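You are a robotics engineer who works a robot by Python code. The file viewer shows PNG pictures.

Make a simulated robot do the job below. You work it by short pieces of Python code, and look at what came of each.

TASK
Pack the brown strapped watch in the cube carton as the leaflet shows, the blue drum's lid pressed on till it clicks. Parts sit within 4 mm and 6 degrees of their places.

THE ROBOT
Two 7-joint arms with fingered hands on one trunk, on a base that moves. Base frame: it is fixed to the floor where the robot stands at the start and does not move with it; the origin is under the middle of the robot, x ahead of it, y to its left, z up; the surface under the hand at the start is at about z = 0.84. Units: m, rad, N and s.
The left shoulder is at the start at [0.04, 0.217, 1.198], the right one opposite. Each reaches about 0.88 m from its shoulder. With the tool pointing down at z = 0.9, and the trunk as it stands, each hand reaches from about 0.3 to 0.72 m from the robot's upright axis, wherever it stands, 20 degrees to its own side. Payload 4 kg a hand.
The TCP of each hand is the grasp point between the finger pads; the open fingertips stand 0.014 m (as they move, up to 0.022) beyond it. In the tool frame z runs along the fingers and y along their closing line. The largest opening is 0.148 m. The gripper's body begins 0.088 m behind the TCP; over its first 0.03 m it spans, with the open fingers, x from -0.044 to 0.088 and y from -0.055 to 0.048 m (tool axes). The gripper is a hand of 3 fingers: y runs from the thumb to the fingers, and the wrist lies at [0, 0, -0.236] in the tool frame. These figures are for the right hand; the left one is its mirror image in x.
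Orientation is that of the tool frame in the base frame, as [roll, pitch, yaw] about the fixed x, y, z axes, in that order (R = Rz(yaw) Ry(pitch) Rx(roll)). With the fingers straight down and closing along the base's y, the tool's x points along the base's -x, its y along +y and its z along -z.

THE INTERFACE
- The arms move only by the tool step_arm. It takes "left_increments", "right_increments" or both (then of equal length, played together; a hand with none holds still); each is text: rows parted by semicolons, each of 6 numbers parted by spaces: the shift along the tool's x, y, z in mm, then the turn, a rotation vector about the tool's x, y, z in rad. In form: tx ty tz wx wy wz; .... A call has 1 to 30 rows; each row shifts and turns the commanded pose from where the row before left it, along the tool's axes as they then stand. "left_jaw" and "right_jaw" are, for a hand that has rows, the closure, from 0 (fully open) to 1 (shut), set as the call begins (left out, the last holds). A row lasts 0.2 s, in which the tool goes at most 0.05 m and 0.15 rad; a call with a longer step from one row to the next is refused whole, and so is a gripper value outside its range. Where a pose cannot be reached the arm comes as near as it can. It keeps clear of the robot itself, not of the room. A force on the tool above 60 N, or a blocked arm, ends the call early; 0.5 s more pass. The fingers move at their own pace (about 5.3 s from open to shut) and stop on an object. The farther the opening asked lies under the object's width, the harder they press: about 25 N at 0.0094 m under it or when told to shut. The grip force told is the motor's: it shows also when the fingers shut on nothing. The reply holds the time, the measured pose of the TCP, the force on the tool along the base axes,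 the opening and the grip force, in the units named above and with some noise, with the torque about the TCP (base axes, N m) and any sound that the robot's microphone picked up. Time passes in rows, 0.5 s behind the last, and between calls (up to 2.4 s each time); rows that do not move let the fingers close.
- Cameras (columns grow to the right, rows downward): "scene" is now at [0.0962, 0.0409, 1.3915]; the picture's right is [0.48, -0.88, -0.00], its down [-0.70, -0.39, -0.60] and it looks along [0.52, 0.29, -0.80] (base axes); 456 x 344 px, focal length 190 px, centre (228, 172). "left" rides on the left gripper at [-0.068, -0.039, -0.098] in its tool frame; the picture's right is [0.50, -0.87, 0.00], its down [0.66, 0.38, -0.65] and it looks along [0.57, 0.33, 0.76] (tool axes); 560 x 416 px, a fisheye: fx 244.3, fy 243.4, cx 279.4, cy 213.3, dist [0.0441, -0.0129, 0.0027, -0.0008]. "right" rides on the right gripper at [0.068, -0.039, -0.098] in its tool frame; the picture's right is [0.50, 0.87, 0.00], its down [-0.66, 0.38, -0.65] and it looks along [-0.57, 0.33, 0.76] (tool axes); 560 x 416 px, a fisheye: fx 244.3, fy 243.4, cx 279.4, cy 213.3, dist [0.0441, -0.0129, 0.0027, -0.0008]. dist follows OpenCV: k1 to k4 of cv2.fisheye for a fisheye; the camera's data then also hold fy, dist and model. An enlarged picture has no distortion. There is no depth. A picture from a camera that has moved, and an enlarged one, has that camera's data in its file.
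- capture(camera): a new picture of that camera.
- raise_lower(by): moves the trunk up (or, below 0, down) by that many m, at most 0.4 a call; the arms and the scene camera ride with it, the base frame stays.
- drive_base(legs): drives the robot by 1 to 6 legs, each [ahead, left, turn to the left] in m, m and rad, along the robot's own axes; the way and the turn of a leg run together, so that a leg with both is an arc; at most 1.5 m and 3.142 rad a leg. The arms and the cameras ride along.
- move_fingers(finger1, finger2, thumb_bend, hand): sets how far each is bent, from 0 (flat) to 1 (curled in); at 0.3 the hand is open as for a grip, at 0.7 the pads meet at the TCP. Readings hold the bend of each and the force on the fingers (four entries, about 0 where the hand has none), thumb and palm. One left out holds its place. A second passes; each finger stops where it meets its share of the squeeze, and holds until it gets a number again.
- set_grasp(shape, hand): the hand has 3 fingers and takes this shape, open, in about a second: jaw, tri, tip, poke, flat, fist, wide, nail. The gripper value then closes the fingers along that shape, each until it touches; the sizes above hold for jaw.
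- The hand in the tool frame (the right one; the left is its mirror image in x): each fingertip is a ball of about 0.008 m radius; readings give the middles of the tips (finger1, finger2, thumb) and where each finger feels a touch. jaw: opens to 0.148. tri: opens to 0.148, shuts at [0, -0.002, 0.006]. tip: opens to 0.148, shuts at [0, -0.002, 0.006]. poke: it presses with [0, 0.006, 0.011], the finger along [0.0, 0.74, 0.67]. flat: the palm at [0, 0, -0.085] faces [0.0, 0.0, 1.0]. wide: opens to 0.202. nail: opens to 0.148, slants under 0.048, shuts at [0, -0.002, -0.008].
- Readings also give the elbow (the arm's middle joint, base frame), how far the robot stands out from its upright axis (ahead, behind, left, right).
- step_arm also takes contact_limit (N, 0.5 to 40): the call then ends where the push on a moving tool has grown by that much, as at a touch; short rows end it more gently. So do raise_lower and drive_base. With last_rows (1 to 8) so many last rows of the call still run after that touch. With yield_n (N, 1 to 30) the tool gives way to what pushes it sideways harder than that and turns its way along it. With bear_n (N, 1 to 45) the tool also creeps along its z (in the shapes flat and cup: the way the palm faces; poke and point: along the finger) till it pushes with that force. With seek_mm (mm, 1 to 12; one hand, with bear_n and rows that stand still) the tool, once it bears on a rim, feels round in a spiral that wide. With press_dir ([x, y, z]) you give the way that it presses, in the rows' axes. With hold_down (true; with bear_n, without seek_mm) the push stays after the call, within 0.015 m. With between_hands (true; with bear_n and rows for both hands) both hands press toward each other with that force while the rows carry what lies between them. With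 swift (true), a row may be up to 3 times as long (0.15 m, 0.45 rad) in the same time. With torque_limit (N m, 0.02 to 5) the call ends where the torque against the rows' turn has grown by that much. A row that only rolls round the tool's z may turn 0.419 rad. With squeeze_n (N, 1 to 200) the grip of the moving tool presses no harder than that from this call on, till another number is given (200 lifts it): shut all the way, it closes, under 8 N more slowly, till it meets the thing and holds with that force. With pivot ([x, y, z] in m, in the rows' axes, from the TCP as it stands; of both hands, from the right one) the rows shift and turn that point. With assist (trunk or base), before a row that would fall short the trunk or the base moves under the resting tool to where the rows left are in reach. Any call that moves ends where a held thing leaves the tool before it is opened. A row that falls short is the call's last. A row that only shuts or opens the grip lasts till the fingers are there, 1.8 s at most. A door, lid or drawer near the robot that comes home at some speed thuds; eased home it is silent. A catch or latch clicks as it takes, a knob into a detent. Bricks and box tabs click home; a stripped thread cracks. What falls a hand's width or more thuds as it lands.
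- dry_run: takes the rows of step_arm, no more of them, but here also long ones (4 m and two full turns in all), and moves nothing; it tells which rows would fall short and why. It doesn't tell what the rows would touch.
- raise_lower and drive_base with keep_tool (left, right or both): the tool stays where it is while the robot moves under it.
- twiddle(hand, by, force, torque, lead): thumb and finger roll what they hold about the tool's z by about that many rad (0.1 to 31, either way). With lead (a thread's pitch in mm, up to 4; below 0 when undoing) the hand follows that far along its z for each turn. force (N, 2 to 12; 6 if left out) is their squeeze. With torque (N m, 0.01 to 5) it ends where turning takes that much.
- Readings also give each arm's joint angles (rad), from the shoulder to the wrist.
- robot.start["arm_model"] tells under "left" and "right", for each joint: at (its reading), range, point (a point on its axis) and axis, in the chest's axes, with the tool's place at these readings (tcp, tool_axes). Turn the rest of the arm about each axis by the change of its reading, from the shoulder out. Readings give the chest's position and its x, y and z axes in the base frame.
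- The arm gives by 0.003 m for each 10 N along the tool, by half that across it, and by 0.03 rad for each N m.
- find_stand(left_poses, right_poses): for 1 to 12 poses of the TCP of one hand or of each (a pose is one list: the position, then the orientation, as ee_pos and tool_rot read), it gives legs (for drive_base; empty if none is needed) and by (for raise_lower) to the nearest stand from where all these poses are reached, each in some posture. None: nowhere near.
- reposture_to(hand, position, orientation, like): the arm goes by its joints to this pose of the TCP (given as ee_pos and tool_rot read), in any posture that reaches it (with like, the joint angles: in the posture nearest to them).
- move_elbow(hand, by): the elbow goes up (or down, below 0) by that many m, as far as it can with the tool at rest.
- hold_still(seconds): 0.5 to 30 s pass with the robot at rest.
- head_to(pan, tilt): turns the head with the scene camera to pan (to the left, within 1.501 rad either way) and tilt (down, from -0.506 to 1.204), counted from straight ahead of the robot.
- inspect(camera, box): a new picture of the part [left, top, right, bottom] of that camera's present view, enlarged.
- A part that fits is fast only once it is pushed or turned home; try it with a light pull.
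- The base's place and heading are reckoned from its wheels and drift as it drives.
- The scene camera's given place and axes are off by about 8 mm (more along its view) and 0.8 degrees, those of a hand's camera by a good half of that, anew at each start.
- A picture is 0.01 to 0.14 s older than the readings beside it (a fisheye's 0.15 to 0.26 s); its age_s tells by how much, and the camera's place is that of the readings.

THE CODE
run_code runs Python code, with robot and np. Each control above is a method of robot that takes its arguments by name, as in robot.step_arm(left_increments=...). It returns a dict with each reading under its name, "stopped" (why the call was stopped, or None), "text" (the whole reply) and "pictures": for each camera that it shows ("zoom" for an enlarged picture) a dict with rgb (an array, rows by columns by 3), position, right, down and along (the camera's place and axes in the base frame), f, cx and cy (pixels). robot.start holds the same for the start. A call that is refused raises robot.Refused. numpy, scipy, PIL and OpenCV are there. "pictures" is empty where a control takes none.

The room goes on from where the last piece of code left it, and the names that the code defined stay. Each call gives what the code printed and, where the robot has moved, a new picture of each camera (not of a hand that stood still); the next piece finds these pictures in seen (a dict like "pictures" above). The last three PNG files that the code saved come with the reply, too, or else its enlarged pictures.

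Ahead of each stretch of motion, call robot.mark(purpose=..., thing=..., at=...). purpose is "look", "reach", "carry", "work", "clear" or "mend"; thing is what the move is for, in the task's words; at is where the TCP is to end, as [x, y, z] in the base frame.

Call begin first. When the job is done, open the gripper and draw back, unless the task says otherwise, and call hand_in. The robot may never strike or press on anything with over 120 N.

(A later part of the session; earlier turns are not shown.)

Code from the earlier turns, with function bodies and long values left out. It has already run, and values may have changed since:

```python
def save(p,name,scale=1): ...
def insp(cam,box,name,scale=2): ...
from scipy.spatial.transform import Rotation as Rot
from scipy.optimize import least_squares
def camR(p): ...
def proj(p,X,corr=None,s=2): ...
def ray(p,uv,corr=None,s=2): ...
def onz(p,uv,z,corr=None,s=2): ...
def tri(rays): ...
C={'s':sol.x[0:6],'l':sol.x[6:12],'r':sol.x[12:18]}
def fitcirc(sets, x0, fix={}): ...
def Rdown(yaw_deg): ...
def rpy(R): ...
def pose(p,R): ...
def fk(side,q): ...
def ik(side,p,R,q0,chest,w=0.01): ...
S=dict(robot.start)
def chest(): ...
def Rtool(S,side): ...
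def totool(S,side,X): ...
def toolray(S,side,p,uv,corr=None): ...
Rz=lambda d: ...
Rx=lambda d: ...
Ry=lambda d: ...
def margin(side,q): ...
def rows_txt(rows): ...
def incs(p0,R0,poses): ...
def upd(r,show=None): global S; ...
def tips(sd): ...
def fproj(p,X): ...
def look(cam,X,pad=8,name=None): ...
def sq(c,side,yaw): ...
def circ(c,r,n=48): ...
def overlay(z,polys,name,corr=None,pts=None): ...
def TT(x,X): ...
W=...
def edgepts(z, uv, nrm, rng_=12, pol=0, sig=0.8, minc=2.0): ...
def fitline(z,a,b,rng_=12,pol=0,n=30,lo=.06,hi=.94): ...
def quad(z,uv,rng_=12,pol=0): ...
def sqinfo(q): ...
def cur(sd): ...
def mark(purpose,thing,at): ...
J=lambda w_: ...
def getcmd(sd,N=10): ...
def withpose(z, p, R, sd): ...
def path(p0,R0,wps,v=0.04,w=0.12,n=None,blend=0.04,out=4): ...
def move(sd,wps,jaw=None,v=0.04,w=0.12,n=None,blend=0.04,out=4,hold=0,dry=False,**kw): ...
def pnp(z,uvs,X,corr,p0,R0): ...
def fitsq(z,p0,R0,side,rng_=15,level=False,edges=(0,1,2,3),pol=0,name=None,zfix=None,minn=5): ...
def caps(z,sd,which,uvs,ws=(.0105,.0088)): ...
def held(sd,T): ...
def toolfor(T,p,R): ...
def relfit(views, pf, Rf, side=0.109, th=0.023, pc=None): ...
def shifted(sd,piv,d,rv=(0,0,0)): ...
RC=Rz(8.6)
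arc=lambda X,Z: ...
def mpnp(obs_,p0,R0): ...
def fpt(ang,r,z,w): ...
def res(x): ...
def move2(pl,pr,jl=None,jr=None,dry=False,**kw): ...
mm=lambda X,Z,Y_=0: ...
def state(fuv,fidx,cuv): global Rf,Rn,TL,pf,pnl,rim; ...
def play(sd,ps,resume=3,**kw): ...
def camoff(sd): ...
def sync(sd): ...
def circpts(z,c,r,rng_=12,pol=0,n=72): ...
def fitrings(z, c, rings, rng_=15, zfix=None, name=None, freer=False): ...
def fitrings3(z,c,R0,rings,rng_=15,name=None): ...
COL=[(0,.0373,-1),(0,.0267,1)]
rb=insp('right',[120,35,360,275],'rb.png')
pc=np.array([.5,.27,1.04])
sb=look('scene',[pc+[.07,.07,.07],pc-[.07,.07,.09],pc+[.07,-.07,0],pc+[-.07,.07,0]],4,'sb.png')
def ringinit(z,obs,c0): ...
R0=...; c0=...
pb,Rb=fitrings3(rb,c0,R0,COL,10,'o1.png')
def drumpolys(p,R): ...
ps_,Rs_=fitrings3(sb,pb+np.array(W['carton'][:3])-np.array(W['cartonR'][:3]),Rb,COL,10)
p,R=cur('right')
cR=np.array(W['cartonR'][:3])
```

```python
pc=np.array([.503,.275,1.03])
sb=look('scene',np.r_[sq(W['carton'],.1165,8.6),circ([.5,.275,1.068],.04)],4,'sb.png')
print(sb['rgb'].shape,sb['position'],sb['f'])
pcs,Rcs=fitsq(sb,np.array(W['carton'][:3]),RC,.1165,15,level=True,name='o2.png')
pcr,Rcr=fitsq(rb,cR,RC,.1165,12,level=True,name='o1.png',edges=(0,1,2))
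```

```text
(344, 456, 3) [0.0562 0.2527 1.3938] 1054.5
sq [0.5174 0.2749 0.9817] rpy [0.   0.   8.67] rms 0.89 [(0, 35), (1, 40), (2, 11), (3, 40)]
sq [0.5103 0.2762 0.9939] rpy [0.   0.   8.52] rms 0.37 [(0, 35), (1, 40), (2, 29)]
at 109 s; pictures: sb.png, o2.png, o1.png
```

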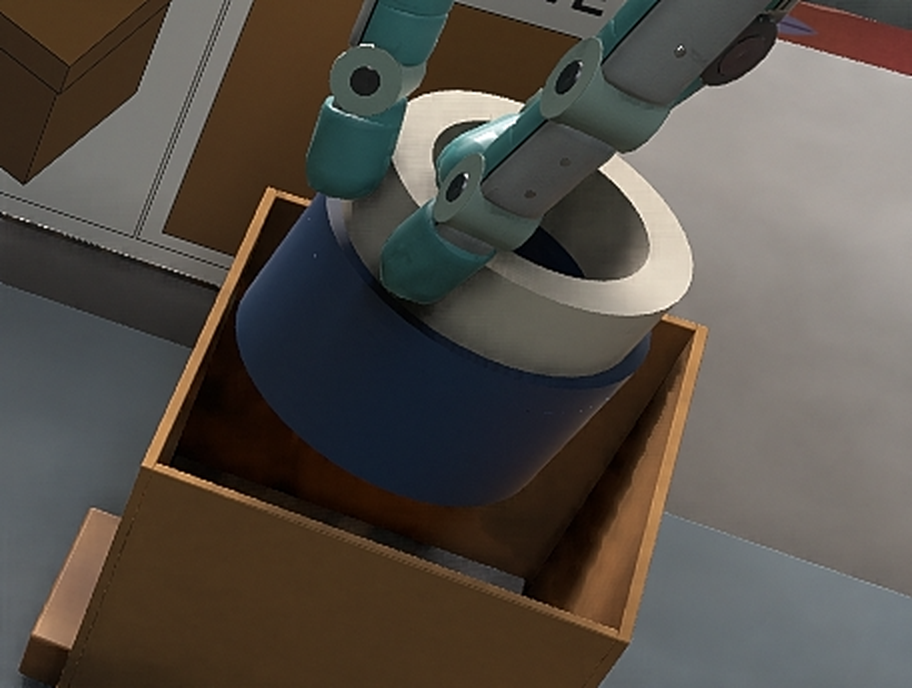

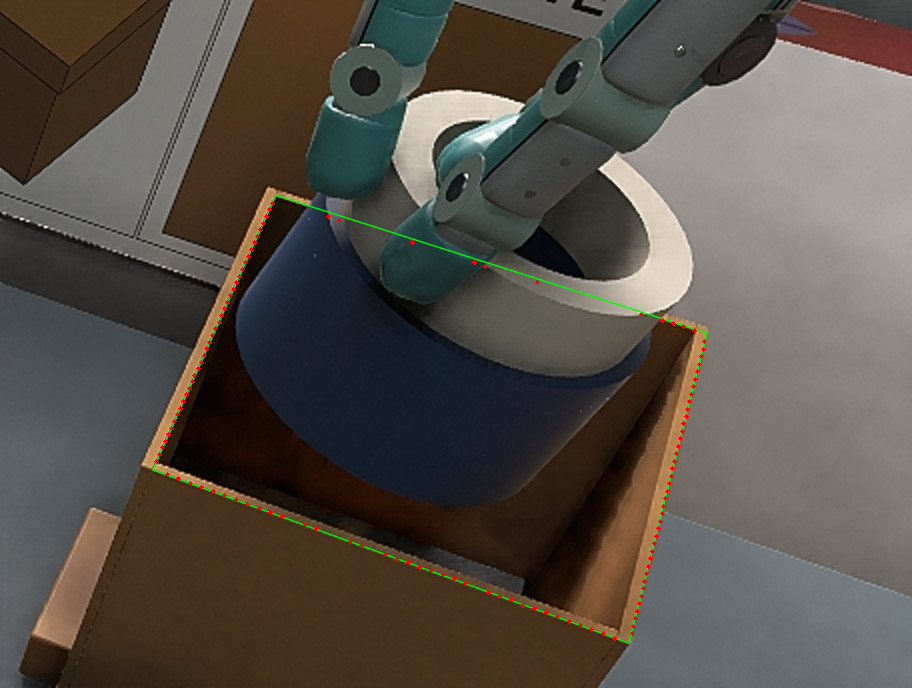

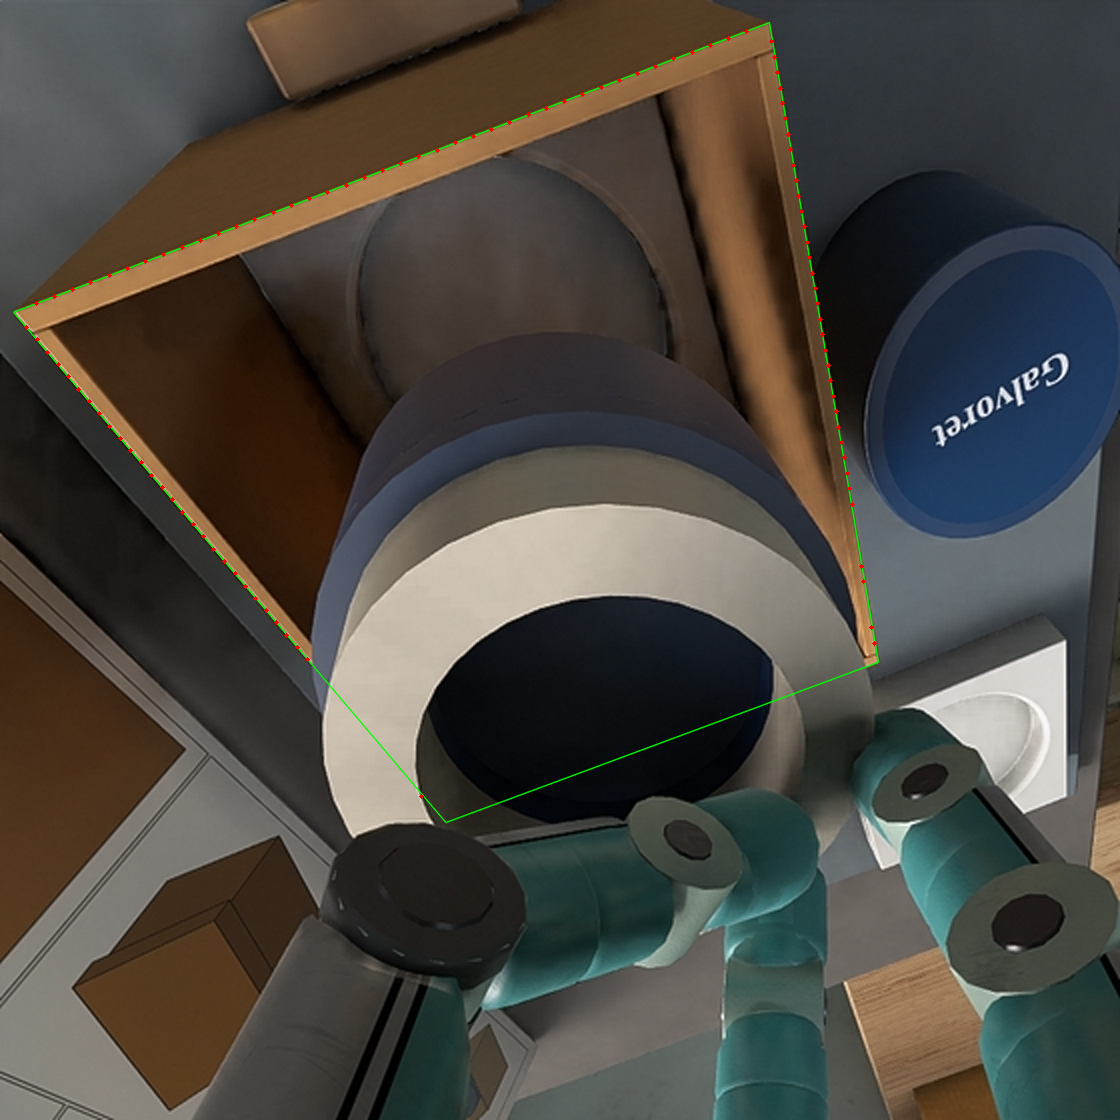

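```python
cs=[(141,466),(628,641),(708,326),(268,186)]
obsS=[(0,0,[(450,90),(693,265),(630,315),(520,288),(650,190)]),(0,1,[(468,121),(649,245),(600,281),(433,155)]),(2,2,[(236,322),(455,505),(310,443),(400,495)]),(1,2,[(575,388),(470,357)])]
obsR=[(0,0,[(600,505),(322,740),(873,720),(450,548),(780,562)]),(0,1,[(615,596),(416,760),(804,740),(480,645),(740,635)]),(1,0,[(580,446)]),(1,2,[(575,411),(312,650),(420,457)]),(2,2,[(560,332),(450,360),(680,362)])]
def res(x,free=True):
    p=x[:3]; R=Rot.from_rotvec([x[3],x[4],0]).as_matrix(); off=x[5:8]; rad=np.array([.0373,.0267,.0412])+x[8:11]; dzs=np.array([0,-.02+x[11],-.061+x[12]])
    o=list((proj(sb,sq(pcr,.1165,8.55)+off,C['s'])-cs).ravel()/4)
    for z,obs,of in((sb,obsS,off),(rb,obsR,0)):
        corr=C[z['cam']]; c=(ray(z,(0,0),corr)[0]-p-of)@R
        for iz,ir,uvs in obs:
            d=np.array([ray(z,u,corr)[1] for u in uvs])@R; X=c+d*((dzs[iz]-c[2])/d[:,2])[:,None]; o+=list((np.hypot(X[:,0],X[:,1])-rad[ir])*1000)
    return np.r_[o,x[8:]*(50 if free else 1e5)]
for fr in(True,False):
    s=least_squares(res,np.r_[pb,0,0,np.zeros(8)],args=(fr,),x_scale=1e-3); x=s.x
    print(x[:3],Rot.from_rotvec([x[3],x[4],0]).as_matrix()[:,2],'off',x[5:8],'sizes',x[8:],'rms',np.sqrt(np.mean(s.fun**2)));print(np.round(s.fun,1))
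```

```text
[0.5092 0.277  1.0634] [ 0.1151 -0.142   0.9831] off [ 0.0032 -0.0004 -0.0089] sizes [ 0.     -0.0001  0.0029  0.0034  0.001 ] rms 1.137493602914384
[ 1.3  0.7 -0.7  0.8 -0.6  1.5  0.8  1.7  0.6  0.7  1.1 -1.1 -3.2  0.2  0.8  1.  -1.6 -0.3 -0.2 -0.4  0.6  0.9 -0.5 -0.8  2.1  0.8 -1.5  0.  -1.1  1.1  1.1
 -1.7  0.1  1.3 -1.5  0.3 -1.   0.7  2.8 -1.5  0.  -0.   0.1  0.2  0.1]
[0.5097 0.2767 1.0627] [ 0.1194 -0.1123  0.9865] off [-0.0012  0.     -0.0052] sizes [-0. -0.  0.  0. -0.] rms 1.4992705433446374
[-0.2  0.8 -1.   1.3 -0.7  1.2 -0.2  1.2  1.3  0.2  1.8 -0.9 -3.9  0.4  0.5  1.5 -2.5  2.5  0.6  0.1  1.2  0.8 -2.8 -0.9  1.6  1.4 -2.   0.2 -1.4  0.6  1.6
 -2.5  0.1 -0.4 -0.1  3.6  0.5  1.4  3.5 -0.5 -0.  -0.   0.1  0.  -0. ]
at 109 s; pictures: none, as the robot has not moved
```

```python
r=robot.inspect(camera='right',box=[120,35,360,275]); print(r['text'][:600]); rb2=r['pictures']['zoom']; rb2['cam']='r'; save(rb2,'rb2.png',2)
print({k:v for k,v in rb2.items() if k!='rgb'}); print({k:v for k,v in rb.items() if k!='rgb'}); print({k:v for k,v in sb.items() if k!='rgb'}); print(C)
```

```text
1.70 times; it has an f, cx and cy of its own
{'position': array([0.5037, 0.1964, 1.1571]), 'right': array([-0.963 ,  0.0881,  0.2549]), 'down': array([0.2516, 0.6329, 0.7322]), 'along': array([-0.0969,  0.7692, -0.6317]), 'f': 416.4, 'cx': 388.7, 'cy': 436.1, 'age_s': 0.236, 'cam': 'r'}
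{'position': array([0.5037, 0.1964, 1.1571]), 'right': array([-0.963 ,  0.0881,  0.2549]), 'down': array([0.2516, 0.6329, 0.7322]), 'along': array([-0.0969,  0.7692, -0.6317]), 'f': 416.4, 'cx': 388.7, 'cy': 436.1, 'age_s': 0.236, 'cam': 'r'}
{'position': array([0.0562, 0.2527, 1.3938]), 'right': array([ 0.6073, -0.7944, -0.0015]), 'down': array([-0.6371, -0.4859, -0.5984]), 'along': array([ 0.4746,  0.3644, -0.8012]), 'f': 1054.5, 'cx': -271.4, 'cy': 299.6, 'age_s': 0.12, 'cam': 's'}
{'s': array([ 0.0067, -0.0036,  0.0052,  0.0085, -0.0013,  0.0096]), 'l': array([-0.0039,  0.0024,  0.0009,  0.0105, -0.0024, -0.0031]), 'r': array([ 0.0008, -0.0006, -0.0012, -0.0014,  0.0042,  0.0021])}
at 109 s; pictures: rb2.png
```

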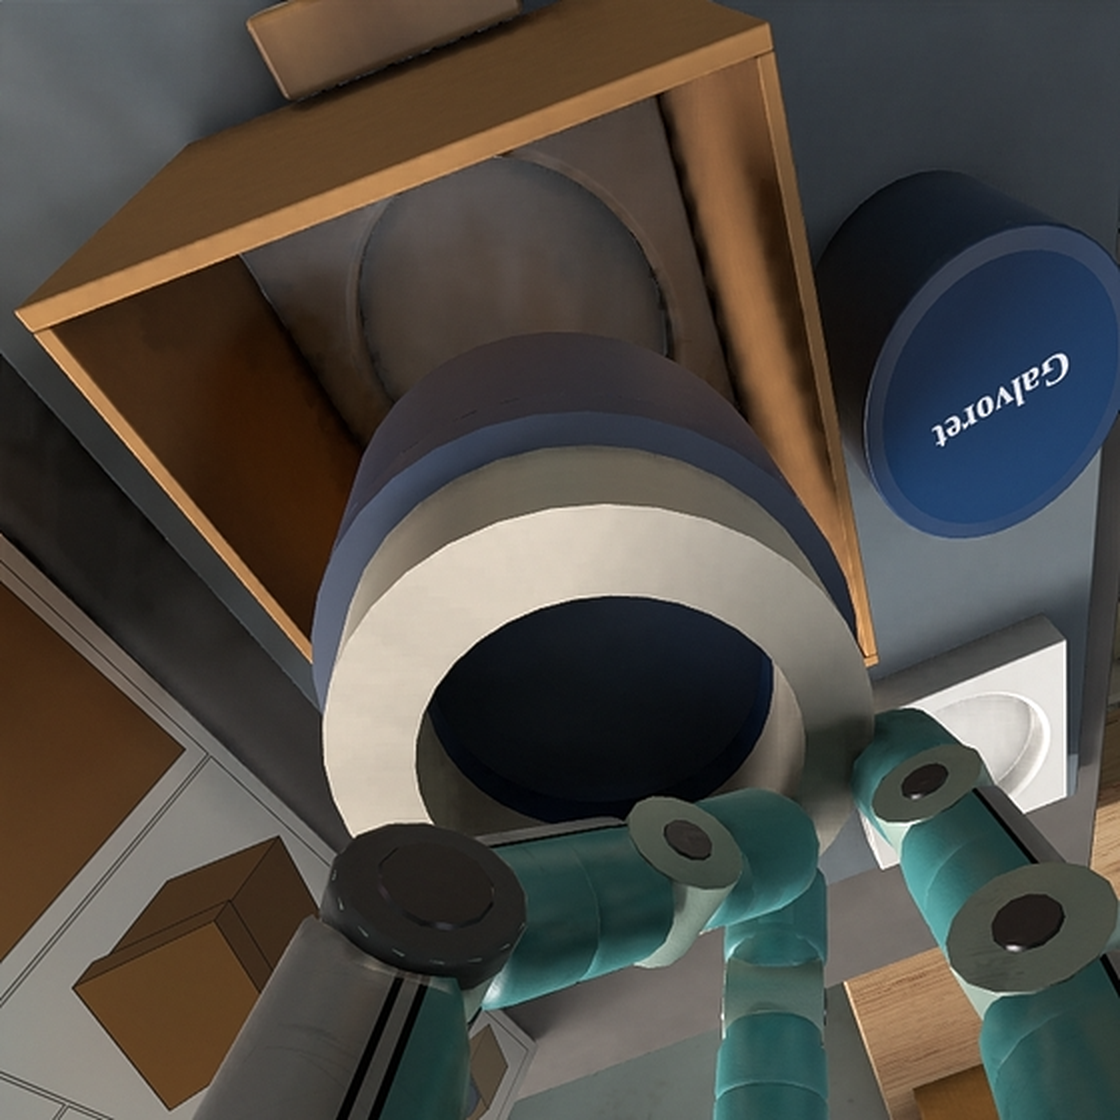

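```python
r=upd(robot.hold_still(seconds=0.5),'right'); print(S['right_fingertips'],S['right_finger forces'],S['right_touch'])
print(sync('right'))
rb=insp('right',[120,35,360,275],'rb.png'); rb['cam']='r'
sb=look('scene',np.r_[sq(W['carton'],.1165,8.6),circ([.5,.275,1.068],.04)],4,'sb.png')
```

```text
left_mean force : [0.22, 0.37, -0.19]
right_mean force : [-0.31, -0.05, -0.39]
right_touch : [[0.0125, 0.0097, 0.0141], [-0.015, 0.0084, 0.0147], [-0.004, 0.003, 0.0102]]
t=109.8 right pos [0.49, 0.2902, 1.0743] yaw 53.62 z [-0.237  0.167 -0.957] F [-0.2, 0.0, -0.8] M [0.0, 0.0, -0.04] w 0.0113 grip 6.1 ff [2.1, 3.2, 0.0, 0.0, 6.6, 0.0]
[[0.0152, 0.0163, 0.0146], [-0.019, 0.014, 0.0152], [0.0002, -0.0015, 0.0025]] [2.1, 3.2, 0.0, 0.0, 6.6, 0.0] [[0.0125, 0.0097, 0.0141], [-0.015, 0.0084, 0.0147], [-0.004, 0.003, 0.0102]]
(array([0.4906, 0.2898, 1.0744]), array([[-0.5905, -0.7716, -0.2365],
       [-0.807 ,  0.5663,  0.1674],
       [ 0.0048,  0.2897, -0.9571]]))
at 110 s; pictures: scene, rb.png, sb.png
```

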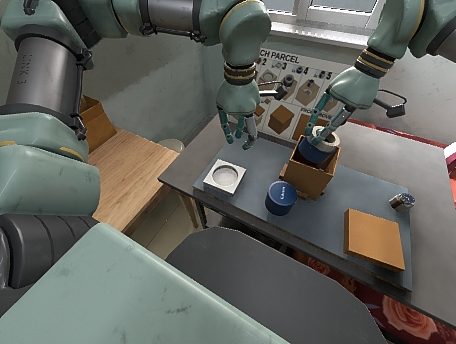

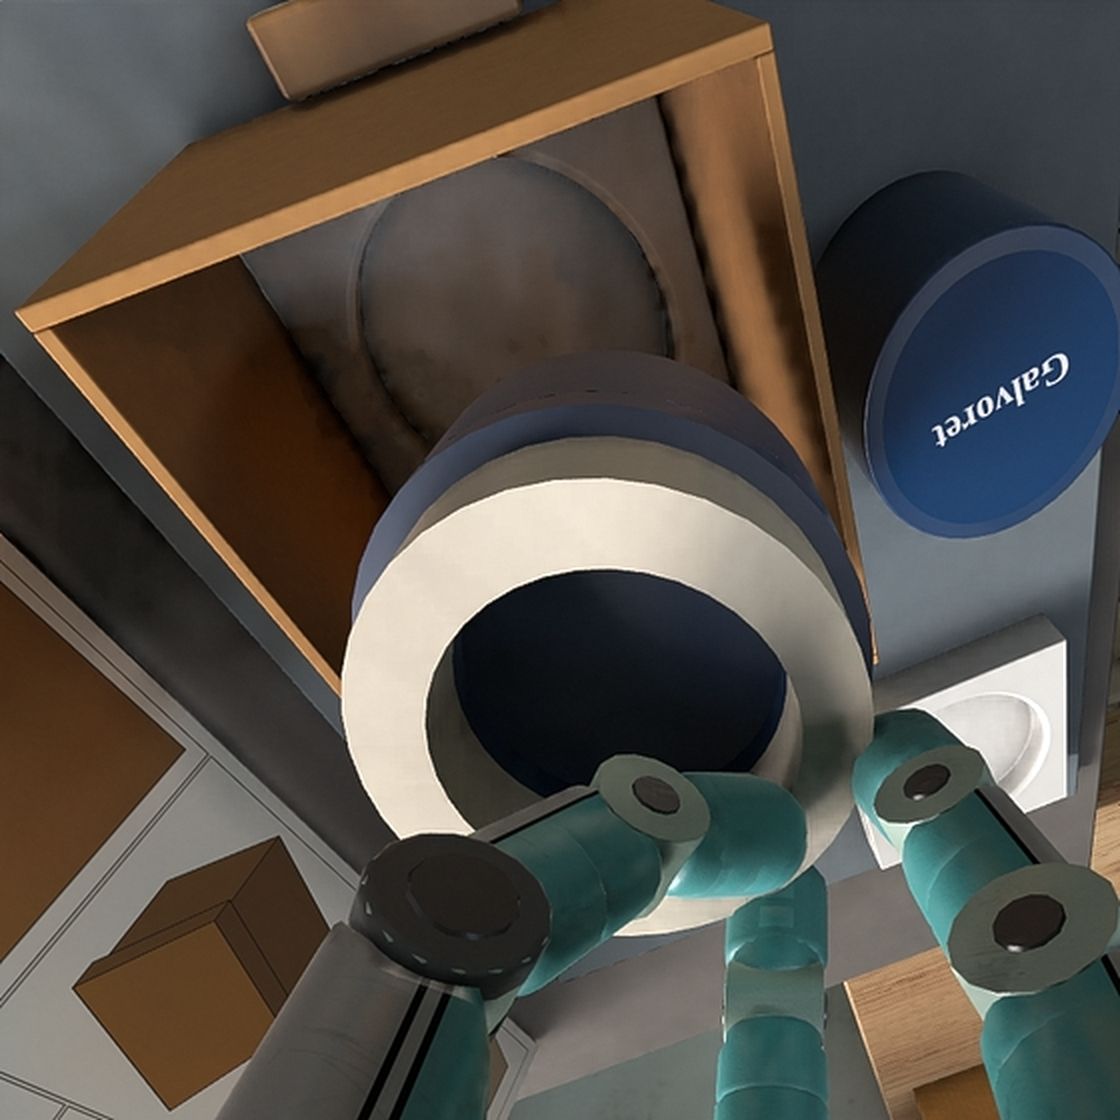

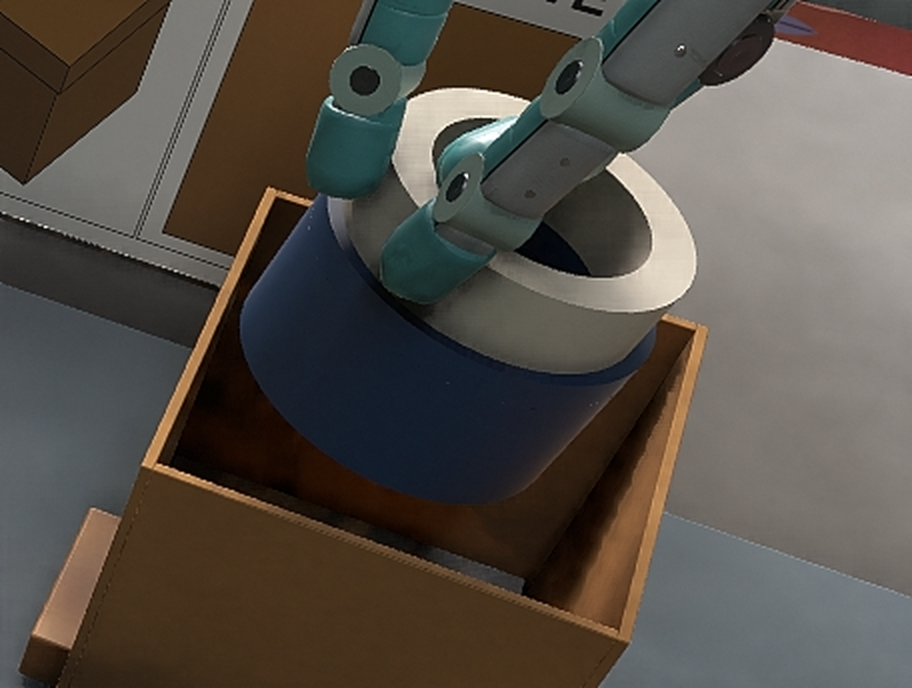

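```python
obsS=[(0,0,[(455,88),(696,260),(630,313),(520,285),(655,190)]),(0,1,[(470,118),(652,240),(603,279),(433,155)]),(2,2,[(240,322),(465,503),(310,440),(400,492)]),(1,2,[(578,386),(470,354)])]
obsR=[(0,0,[(590,478),(342,700),(873,710),(450,520),(760,535),(645,937)]),(0,1,[(605,569),(426,710),(803,735),(480,612),(740,620)]),(1,0,[(600,437)]),(1,2,[(595,404),(352,610)]),(2,2,[(600,350)])]
for fr in(True,False):
    s=least_squares(res,np.r_[pb,0,0,np.zeros(8)],args=(fr,),x_scale=1e-3); x=s.x
    print(x[:3],Rot.from_rotvec([x[3],x[4],0]).as_matrix()[:,2],'off',x[5:8],'sizes',x[8:],'rms',np.sqrt(np.mean(s.fun**2)));print(np.round(s.fun,1))
pb,Rb=fitrings3(rb,x[:3],Rot.from_rotvec([x[3],x[4],0]).as_matrix(),COL,8)
overlay(rb,drumpolys(pb,Rb),'o1.png',C['r']); overlay(sb,drumpolys(pb+x[5:8],Rb),'o2.png',C['s'])
p,R=cur('right'); print('in tool',R.T@(pb-p),R.T@Rb[:,2])
```

```text
[0.5083 0.2753 1.063 ] [ 0.1531 -0.1766  0.9723] off [-0.0017 -0.0002 -0.0032] sizes [-0.0001 -0.      0.0002  0.0014  0.0003] rms 0.32222499261724186
[ 0.2 -0.1 -0.1  0.5  0.1  0.3  0.3  0.2  0.4  0.7  0.   0.5 -1.   0.4  0.5  0.  -0.2 -0.5 -0.2 -0.   0.4  0.4 -0.3  0.   0.1 -0.1 -0.5 -0.6  0.2 -0.1 -0.
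  0.  -0.3 -0.3  0.3  0.  -0.1  0.3 -0.  -0.   0.   0.1  0. ]
[0.5085 0.2754 1.0631] [ 0.1595 -0.1742  0.9717] off [-0.0012 -0.0001 -0.0036] sizes [ 0.  0. -0.  0. -0.] rms 0.43614896808308357
[ 0.3 -0.2 -0.2  0.4  0.   0.3  0.3  0.2  0.4  0.6  0.4  1.1 -1.   0.3  0.5  0.4 -0.2 -0.4 -0.1  0.1  0.5 -0.3 -1.7  0.1 -0.1 -0.1 -0.6 -0.5 -0.   0.1 -0.1
  0.1 -0.3 -0.1 -0.  -0.   0.4  0.4  0.   0.  -0.   0.  -0. ]
rings3 [0.5082 0.2755 1.0627] axis [ 0.137  -0.1659  0.9766] tilt 12.4 inl 94 / 105
in tool [ 0.001  -0.0251  0.0046] [ 0.0577  0.0833 -0.9948]
at 110 s; pictures: o1.png, o2.png
```

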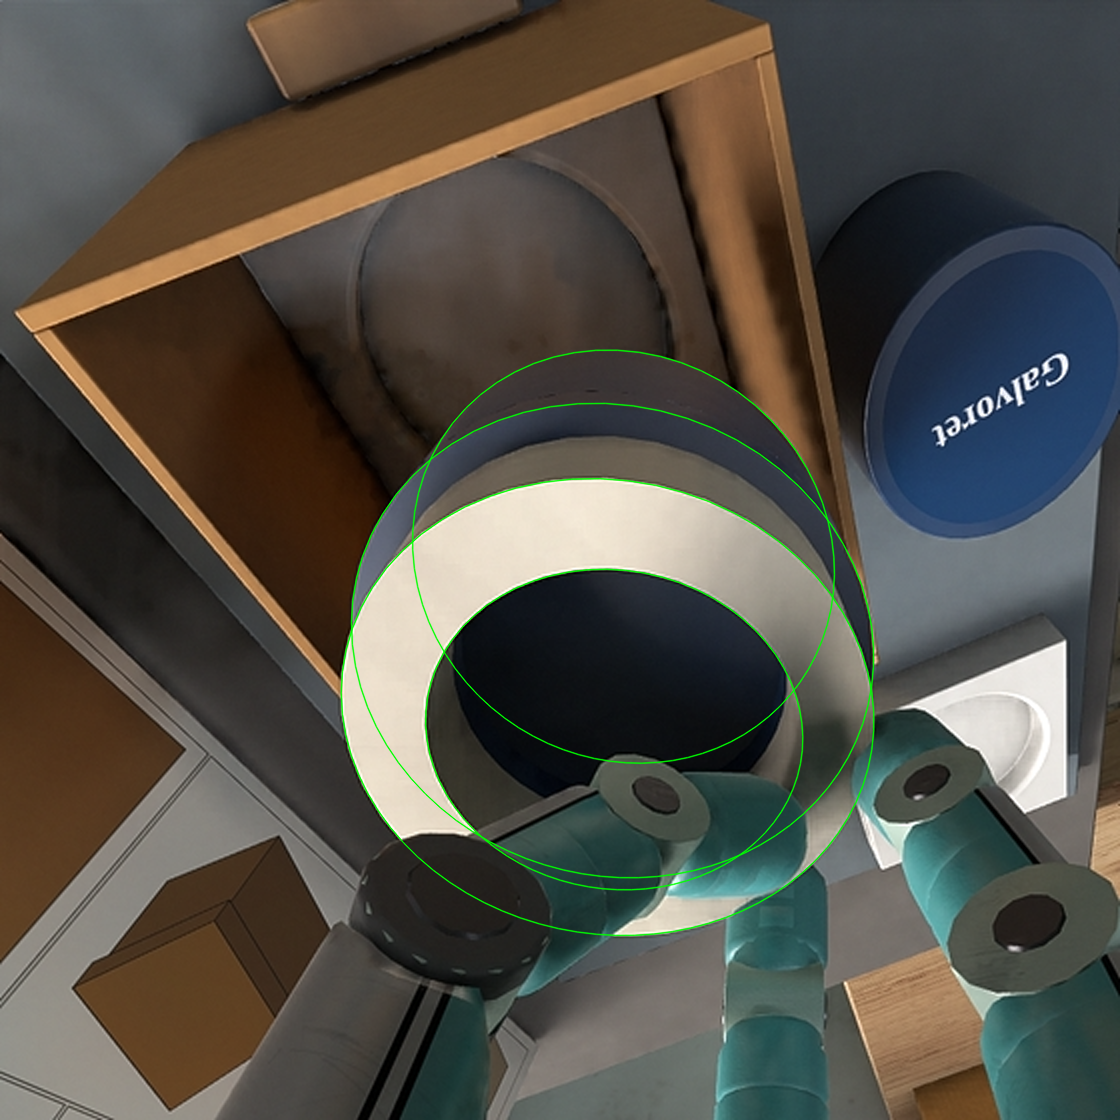

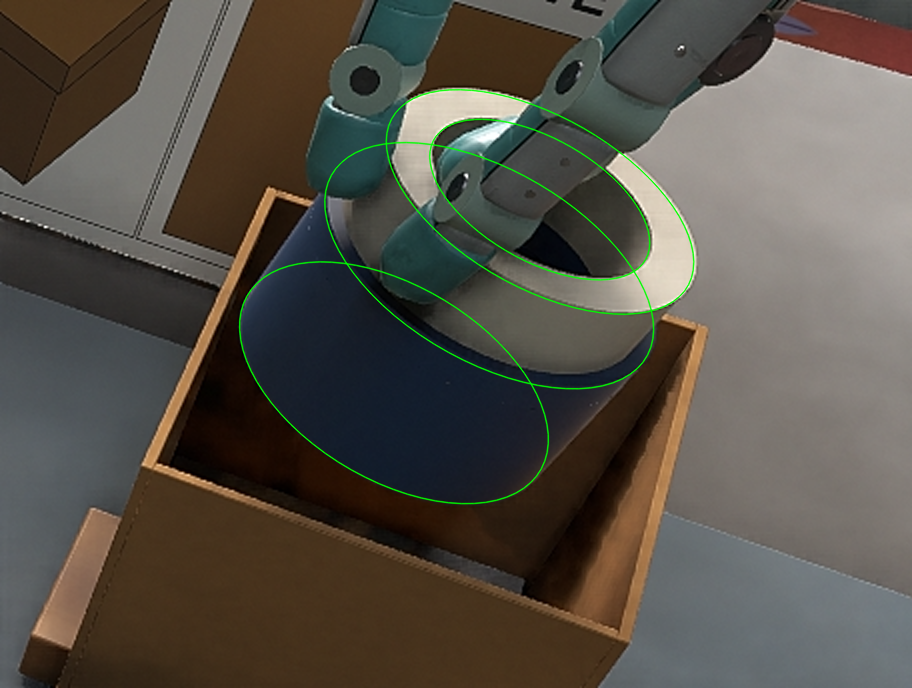

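```python
BT=(R.T@(pb-p),R.T@Rb); offS=x[5:8].copy()
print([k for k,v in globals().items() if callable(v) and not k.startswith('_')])
T=lambda X: np.array(X)@R.T+p
sh=look('scene',T([[.06,.06,-.11],[-.06,.06,-.11],[.06,-.06,-.11],[-.06,-.06,-.11],[.03,.03,.03],[-.03,.03,.03],[0,-.06,0]]),2,'sh.png')
rh=insp('right',[180,130,480,416],'rh.png'); rh['cam']='r'
```

```text
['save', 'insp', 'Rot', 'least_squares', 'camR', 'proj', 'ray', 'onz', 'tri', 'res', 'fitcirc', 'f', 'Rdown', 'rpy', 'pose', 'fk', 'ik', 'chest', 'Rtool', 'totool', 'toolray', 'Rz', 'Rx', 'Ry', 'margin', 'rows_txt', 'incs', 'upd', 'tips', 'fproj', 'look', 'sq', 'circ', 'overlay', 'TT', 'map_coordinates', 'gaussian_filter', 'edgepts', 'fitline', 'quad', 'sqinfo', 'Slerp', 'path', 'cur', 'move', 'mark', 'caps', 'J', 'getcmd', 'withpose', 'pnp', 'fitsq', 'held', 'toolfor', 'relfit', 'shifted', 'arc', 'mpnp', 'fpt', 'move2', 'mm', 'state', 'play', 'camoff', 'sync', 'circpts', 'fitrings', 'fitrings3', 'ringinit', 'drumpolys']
at 110 s; pictures: sh.png, rh.png
```

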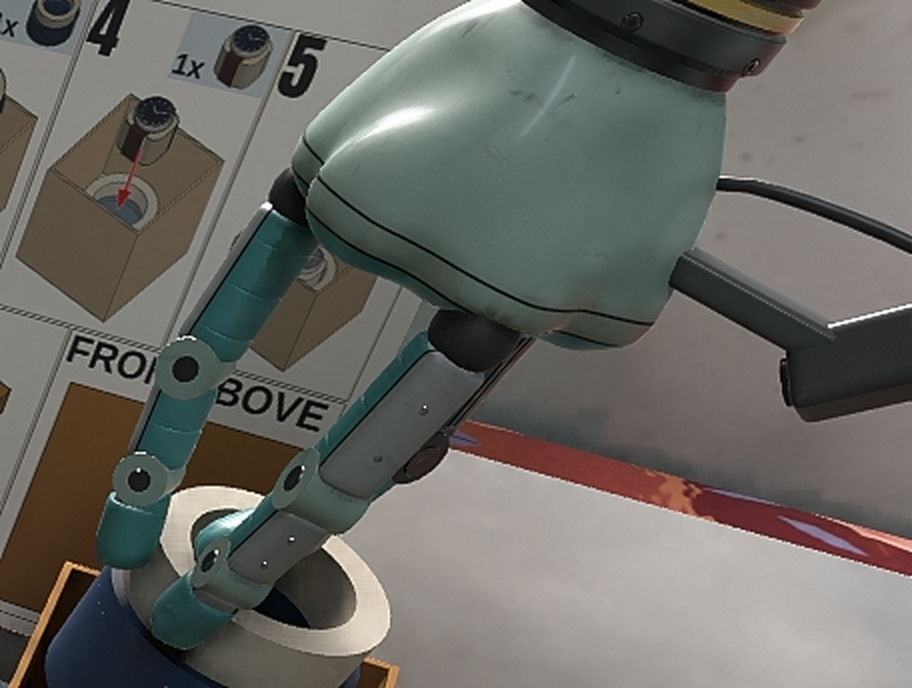

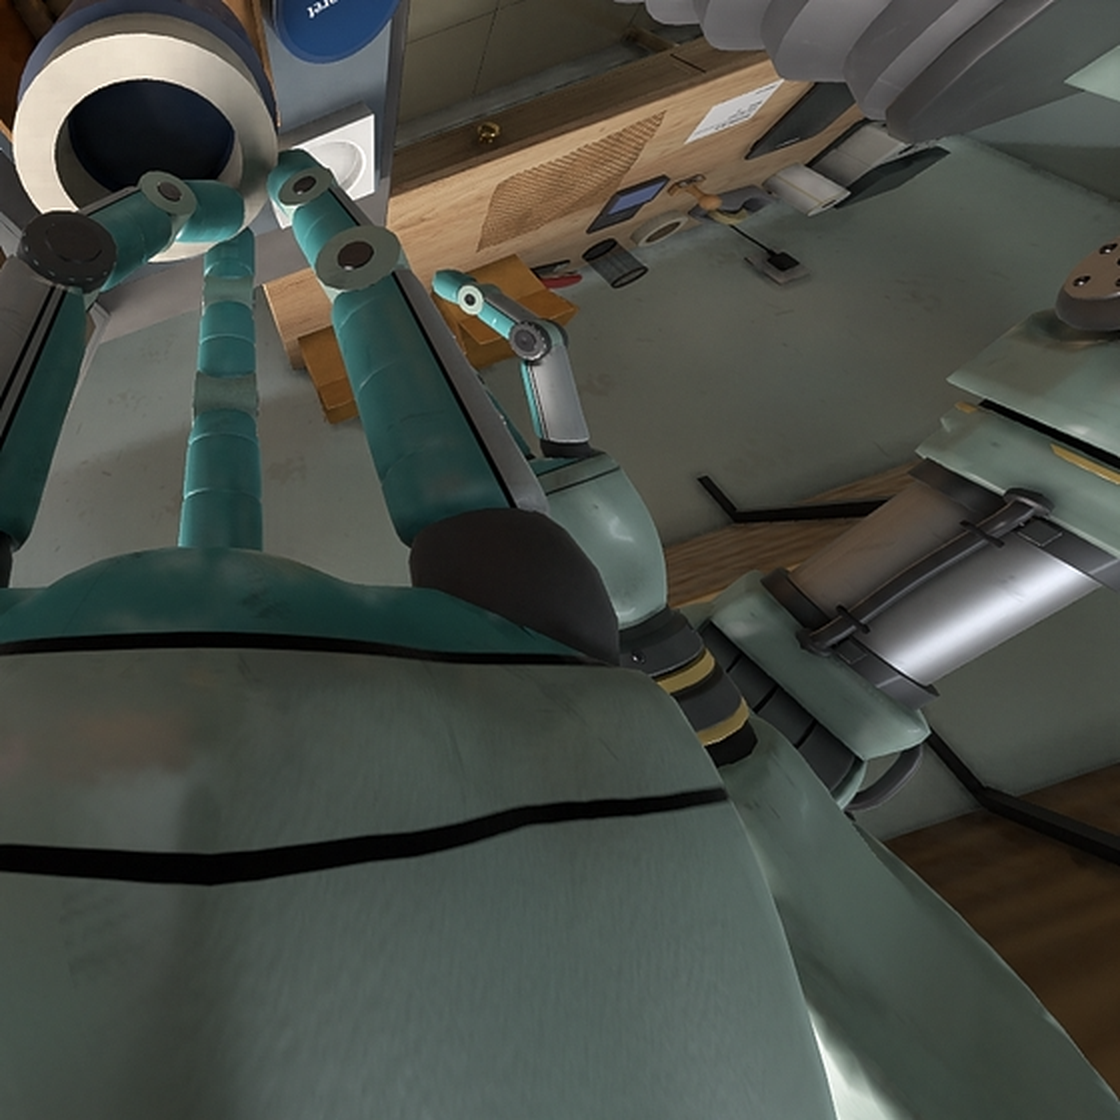

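```python
def fingerballs(t1,t2,sgn=1):
    B=[]
    for root,t in (([.031*sgn,.018,-.085],t1),([-.031*sgn,.018,-.085],t2)):
        root=np.array(root); t=np.array(t)
        for u,r_ in [(0,.0085),(.1,.009),(.19,.010),(.33,.010),(.48,.0115),(.6,.011),(.7,.011),(.8,.011),(.9,.011),(1,.012)]: B.append(np.r_[t+(root-t)*u,r_])
    return np.array(B)
FB=fingerballs(*S['right_fingertips'][:2])
def drawballs(z,B,p,R,off,name):
    polys=[]
    for b in B:
        c=R@b[:3]+p+off; d=c-z['position']; d/=np.linalg.norm(d); a=np.cross(d,[0,0,1]); a/=np.linalg.norm(a); e=np.cross(d,a)
        polys.append(np.array([c+b[3]*(a*np.cos(t)+e*np.sin(t)) for t in np.linspace(0,6.283,24)]))
    overlay(z,polys,name,C[z['cam']])
drawballs(sh,FB,p,R,offS,'o1.png'); drawballs(rh,FB,p,R,0,'o2.png')
cR=pcr.copy(); RCr=Rz(8.55)
def clear(B,p,R,c=None):
    c=cR if c is None else c
    X=(B[:,:3]@R.T+p-c)@RCr; h=.1107/2
    dl=h-np.abs(X[:,:2]).max(1); dz=np.maximum(X[:,2],0)
    return np.where(dz>0,np.hypot(np.maximum(dl,0),dz),dl)-B[:,3]
dirT=RCr@np.array([1,-1,0])/2**.5
def drumtarget(tilt,yaw=0,bot=None):
    # drum leaning by tilt toward thumb side; bottom centre given
    a=np.cos(np.radians(tilt))*np.array([0,0,1])+np.sin(np.radians(tilt))*dirT
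    v=np.cross(Rb[:,2],a); Rn=Rot.from_rotvec(v/np.linalg.norm(v)*np.arcsin(np.linalg.norm(v))).as_matrix()@Rb
    Rn=Rot.from_rotvec(a*np.radians(yaw)).as_matrix()@Rn
    return toolfor(BT,bot+a*.061,Rn)
zf=cR[2]-.135+.013
for tilt in(0,4,8,12):
  for yw in(-4,0,4):
    bot=np.r_[cR[:2],zf+.0412*np.sin(np.radians(tilt))]+mm(1,0,0)
    pt,Rt=drumtarget(tilt,yw,bot); print(tilt,yw,np.round(clear(FB,pt,Rt)*1000,0))
```

```text
0 -4 [ 9.  9.  7.  7.  5.  5.  5.  9. 17. 25.  4.  3.  1. -0. -3. -4. -4.  1. 10. 18.]
0 0 [ 8.  7.  6.  6.  4.  4.  4.  9. 16. 24.  5.  3.  2.  0. -3. -3. -4.  1. 10. 18.]
0 4 [ 7.  6.  5.  5.  3.  3.  3.  8. 16. 24.  6.  4.  2.  1. -2. -3. -4.  1. 10. 18.]
4 -4 [12. 12. 11. 11. 10. 11. 12. 18. 25. 33.  7.  6.  4.  4.  2.  2.  3.  8. 17. 25.]
4 0 [11. 10. 10. 10.  9. 10. 12. 17. 25. 32.  8.  7.  5.  5.  2.  2.  3.  9. 17. 25.]
4 4 [ 9.  9.  9.  9.  8.  9. 11. 17. 24. 32.  9.  8.  6.  5.  3.  3.  3.  9. 17. 25.]
8 -4 [15. 15. 15. 16. 15. 17. 20. 26. 33. 40.  9.  9.  8.  8.  7.  8. 10. 16. 24. 31.]
8 0 [14. 14. 13. 14. 14. 16. 19. 25. 33. 40. 10. 10.  9.  9.  7.  8. 10. 16. 24. 32.]
8 4 [12. 13. 12. 13. 13. 15. 19. 25. 32. 39. 11. 11. 10. 10.  8.  8. 11. 17. 24. 32.]
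12 -4 [18. 19. 19. 20. 21. 23. 28. 34. 41. 48. 12. 12. 12. 13. 12. 14. 17. 23. 31. 38.]
12 0 [17. 17. 17. 19. 19. 22. 27. 33. 40. 47. 13. 13. 13. 13. 13. 14. 18. 24. 31. 38.]
12 4 [15. 16. 16. 18. 19. 21. 26. 32. 40. 46. 14. 14. 14. 14. 13. 15. 18. 24. 32. 39.]
at 110 s; pictures: o1.png, o2.png
```

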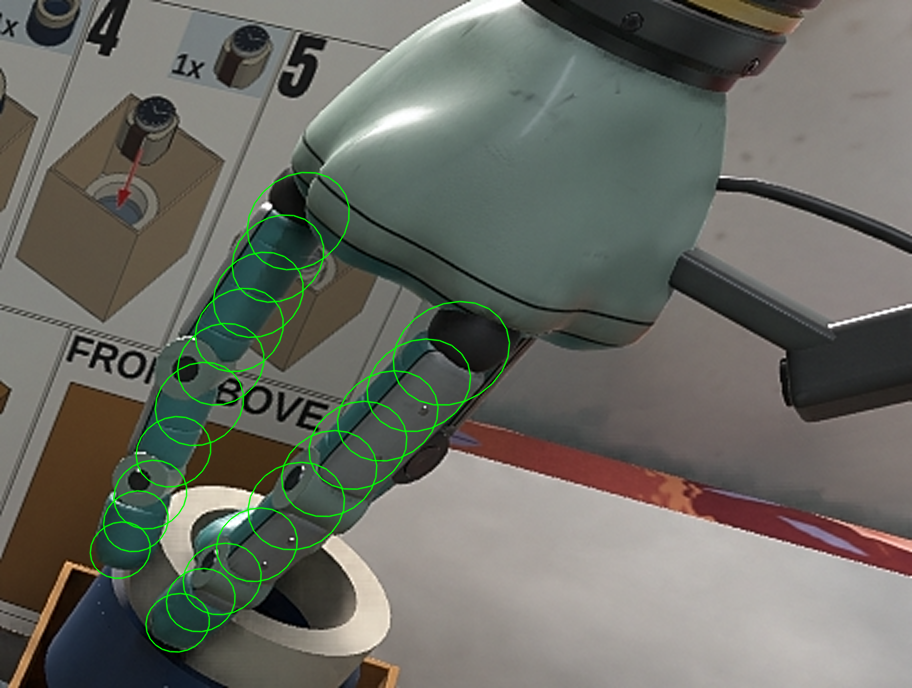

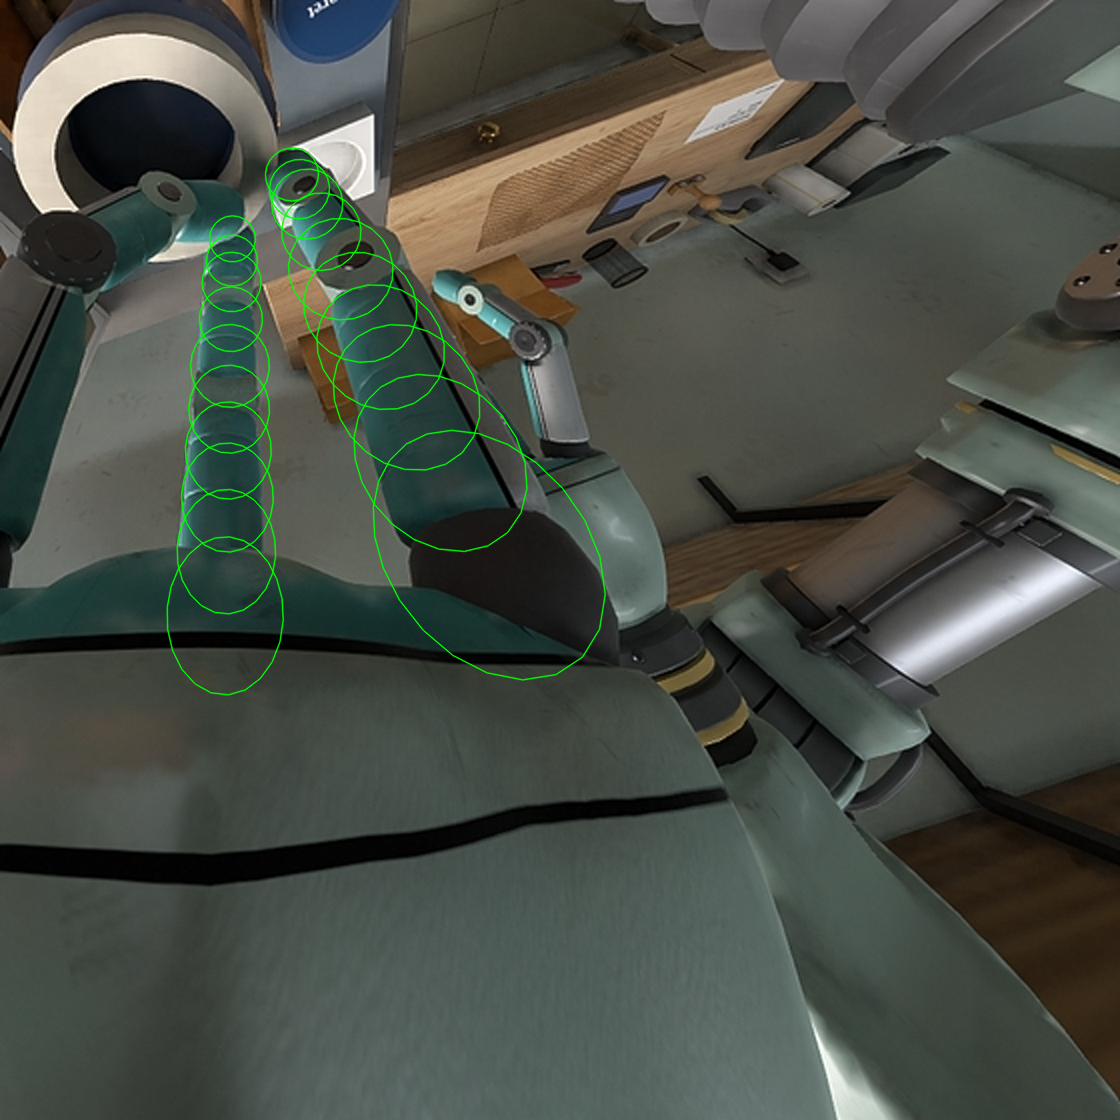

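```python
rr_=look('right',circ(np.r_[cR[:2],zf+.006],.052),2)
fc=np.r_[cR[:2],0]+mm(1,0,0)
overlay(rr_,[circ(fc+[0,0,zf],.043,72),circ(fc+[0,0,zf+.013],.0454,72),sq(fc+[0,0,zf+.013],.1072,8.55)],'o1.png',C['r'])
def drumtarget(tx,ty,yaw,bot):
    a=RCr@np.array([np.tan(np.radians(tx)),np.tan(np.radians(ty)),1]); a/=np.linalg.norm(a)
    Rb_=cur('right')[1]@BT[1]
    v=np.cross(Rb_[:,2],a); Rn=Rot.from_rotvec(v/np.linalg.norm(v)*np.arcsin(np.linalg.norm(v))).as_matrix()@Rb_
    Rn=Rot.from_rotvec(a*np.radians(yaw)).as_matrix()@Rn
    return toolfor(BT,bot+a*.061,Rn)
for tx,ty,yw in[(1,-6,0),(2,-6,2),(1,-7,0),(2,-7,2)]:
    tilt=np.hypot(tx,ty); bot=fc+[0,0,zf+.0412*np.sin(np.radians(tilt))]
    pt,Rt=drumtarget(tx,ty,yw,bot); print(tx,ty,yw,np.round(clear(FB,pt,Rt)*1000,0),pt,Rt[:,2])
```

```text
1 -6 0 [ 9.  8.  7.  7.  6.  6.  8. 14. 22. 30. 11. 10.  9.  9.  8.  9. 11. 16. 24. 32.] [0.4947 0.2853 0.9457] [-0.1338  0.104  -0.9855]
2 -6 2 [ 9.  9.  8.  8.  7.  8. 10. 16. 24. 32. 11. 11. 10. 10.  8.  9. 11. 17. 24. 32.] [0.4953 0.2848 0.9461] [-0.1508  0.0976 -0.9837]
1 -7 0 [ 9.  8.  7.  7.  6.  6.  8. 15. 23. 30. 12. 11. 11. 11. 10. 11. 13. 19. 27. 34.] [0.4949 0.2841 0.9466] [-0.1363  0.1211 -0.9832]
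2 -7 2 [ 9.  9.  8.  8.  7.  8. 10. 17. 24. 32. 12. 12. 11. 11. 10. 11. 13. 19. 27. 34.] [0.4955 0.2836 0.9469] [-0.1533  0.1147 -0.9815]
at 110 s; pictures: o1.png
```

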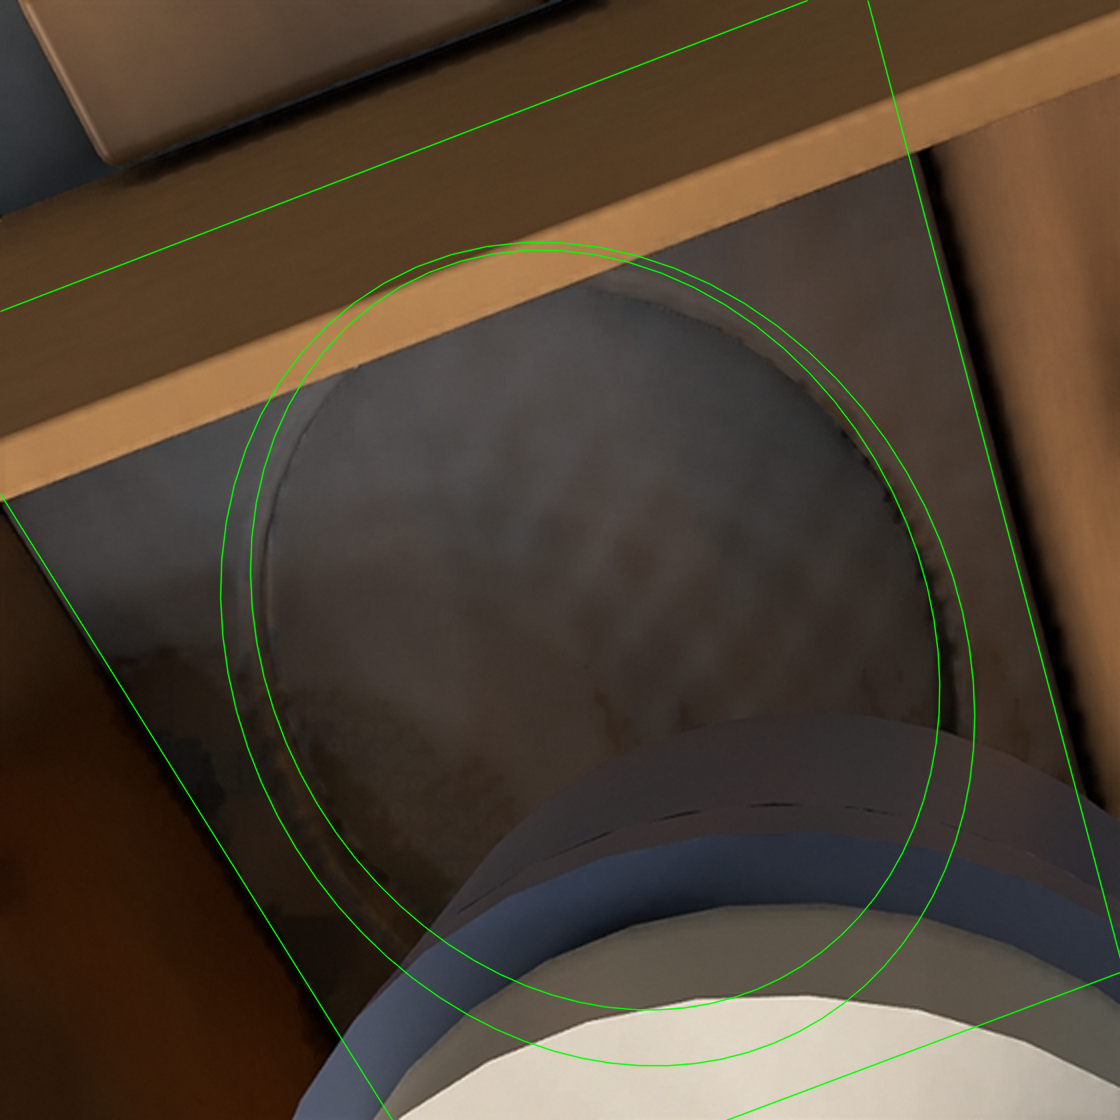

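```python
uvs=[(600,288),(700,318),(800,385),(880,468),(355,368),(300,445),(260,570),(955,690),(312,820),(395,945)]
for dz in(.006,.008,.0105):
    X=np.array([onz(rr_,u,zf+dz,C['r']) for u in uvs]); s=least_squares(lambda x:np.hypot(*(X[:,:2]-x[:2]).T)-x[2],[.51,.276,.043])
    print(dz,(np.r_[s.x[:2]-cR[:2],0]@RCr)*1000,s.x[2],np.round(s.fun*1000,1))
for u in[(915,155),(1075,760),(5,505),(120,680)]: print((onz(rr_,u,zf+.013,C['r'])-cR)@RCr*1000)
```

```text
0.006 [1.1003 3.3239 0.    ] 0.043780042696222314 [ 0.3  0.2 -0.1  0.4 -0.  -0.2 -0.1 -0.5 -0.5  0.7]
0.008 [0.9541 2.7349 0.    ] 0.04346718242738798 [ 0.3  0.2 -0.1  0.4 -0.  -0.2 -0.1 -0.5 -0.5  0.7]
0.0105 [0.7713 1.9985 0.    ] 0.043076107026946114 [ 0.2  0.2 -0.1  0.4 -0.  -0.2 -0.1 -0.5 -0.5  0.7]
[ -53.2744  -39.4414 -109.    ]
[ -53.51     23.9168 -109.    ]
[  54.8337  -39.3641 -109.    ]
[  54.2853  -21.3024 -109.    ]
at 110 s; pictures: none, as the robot has not moved
```

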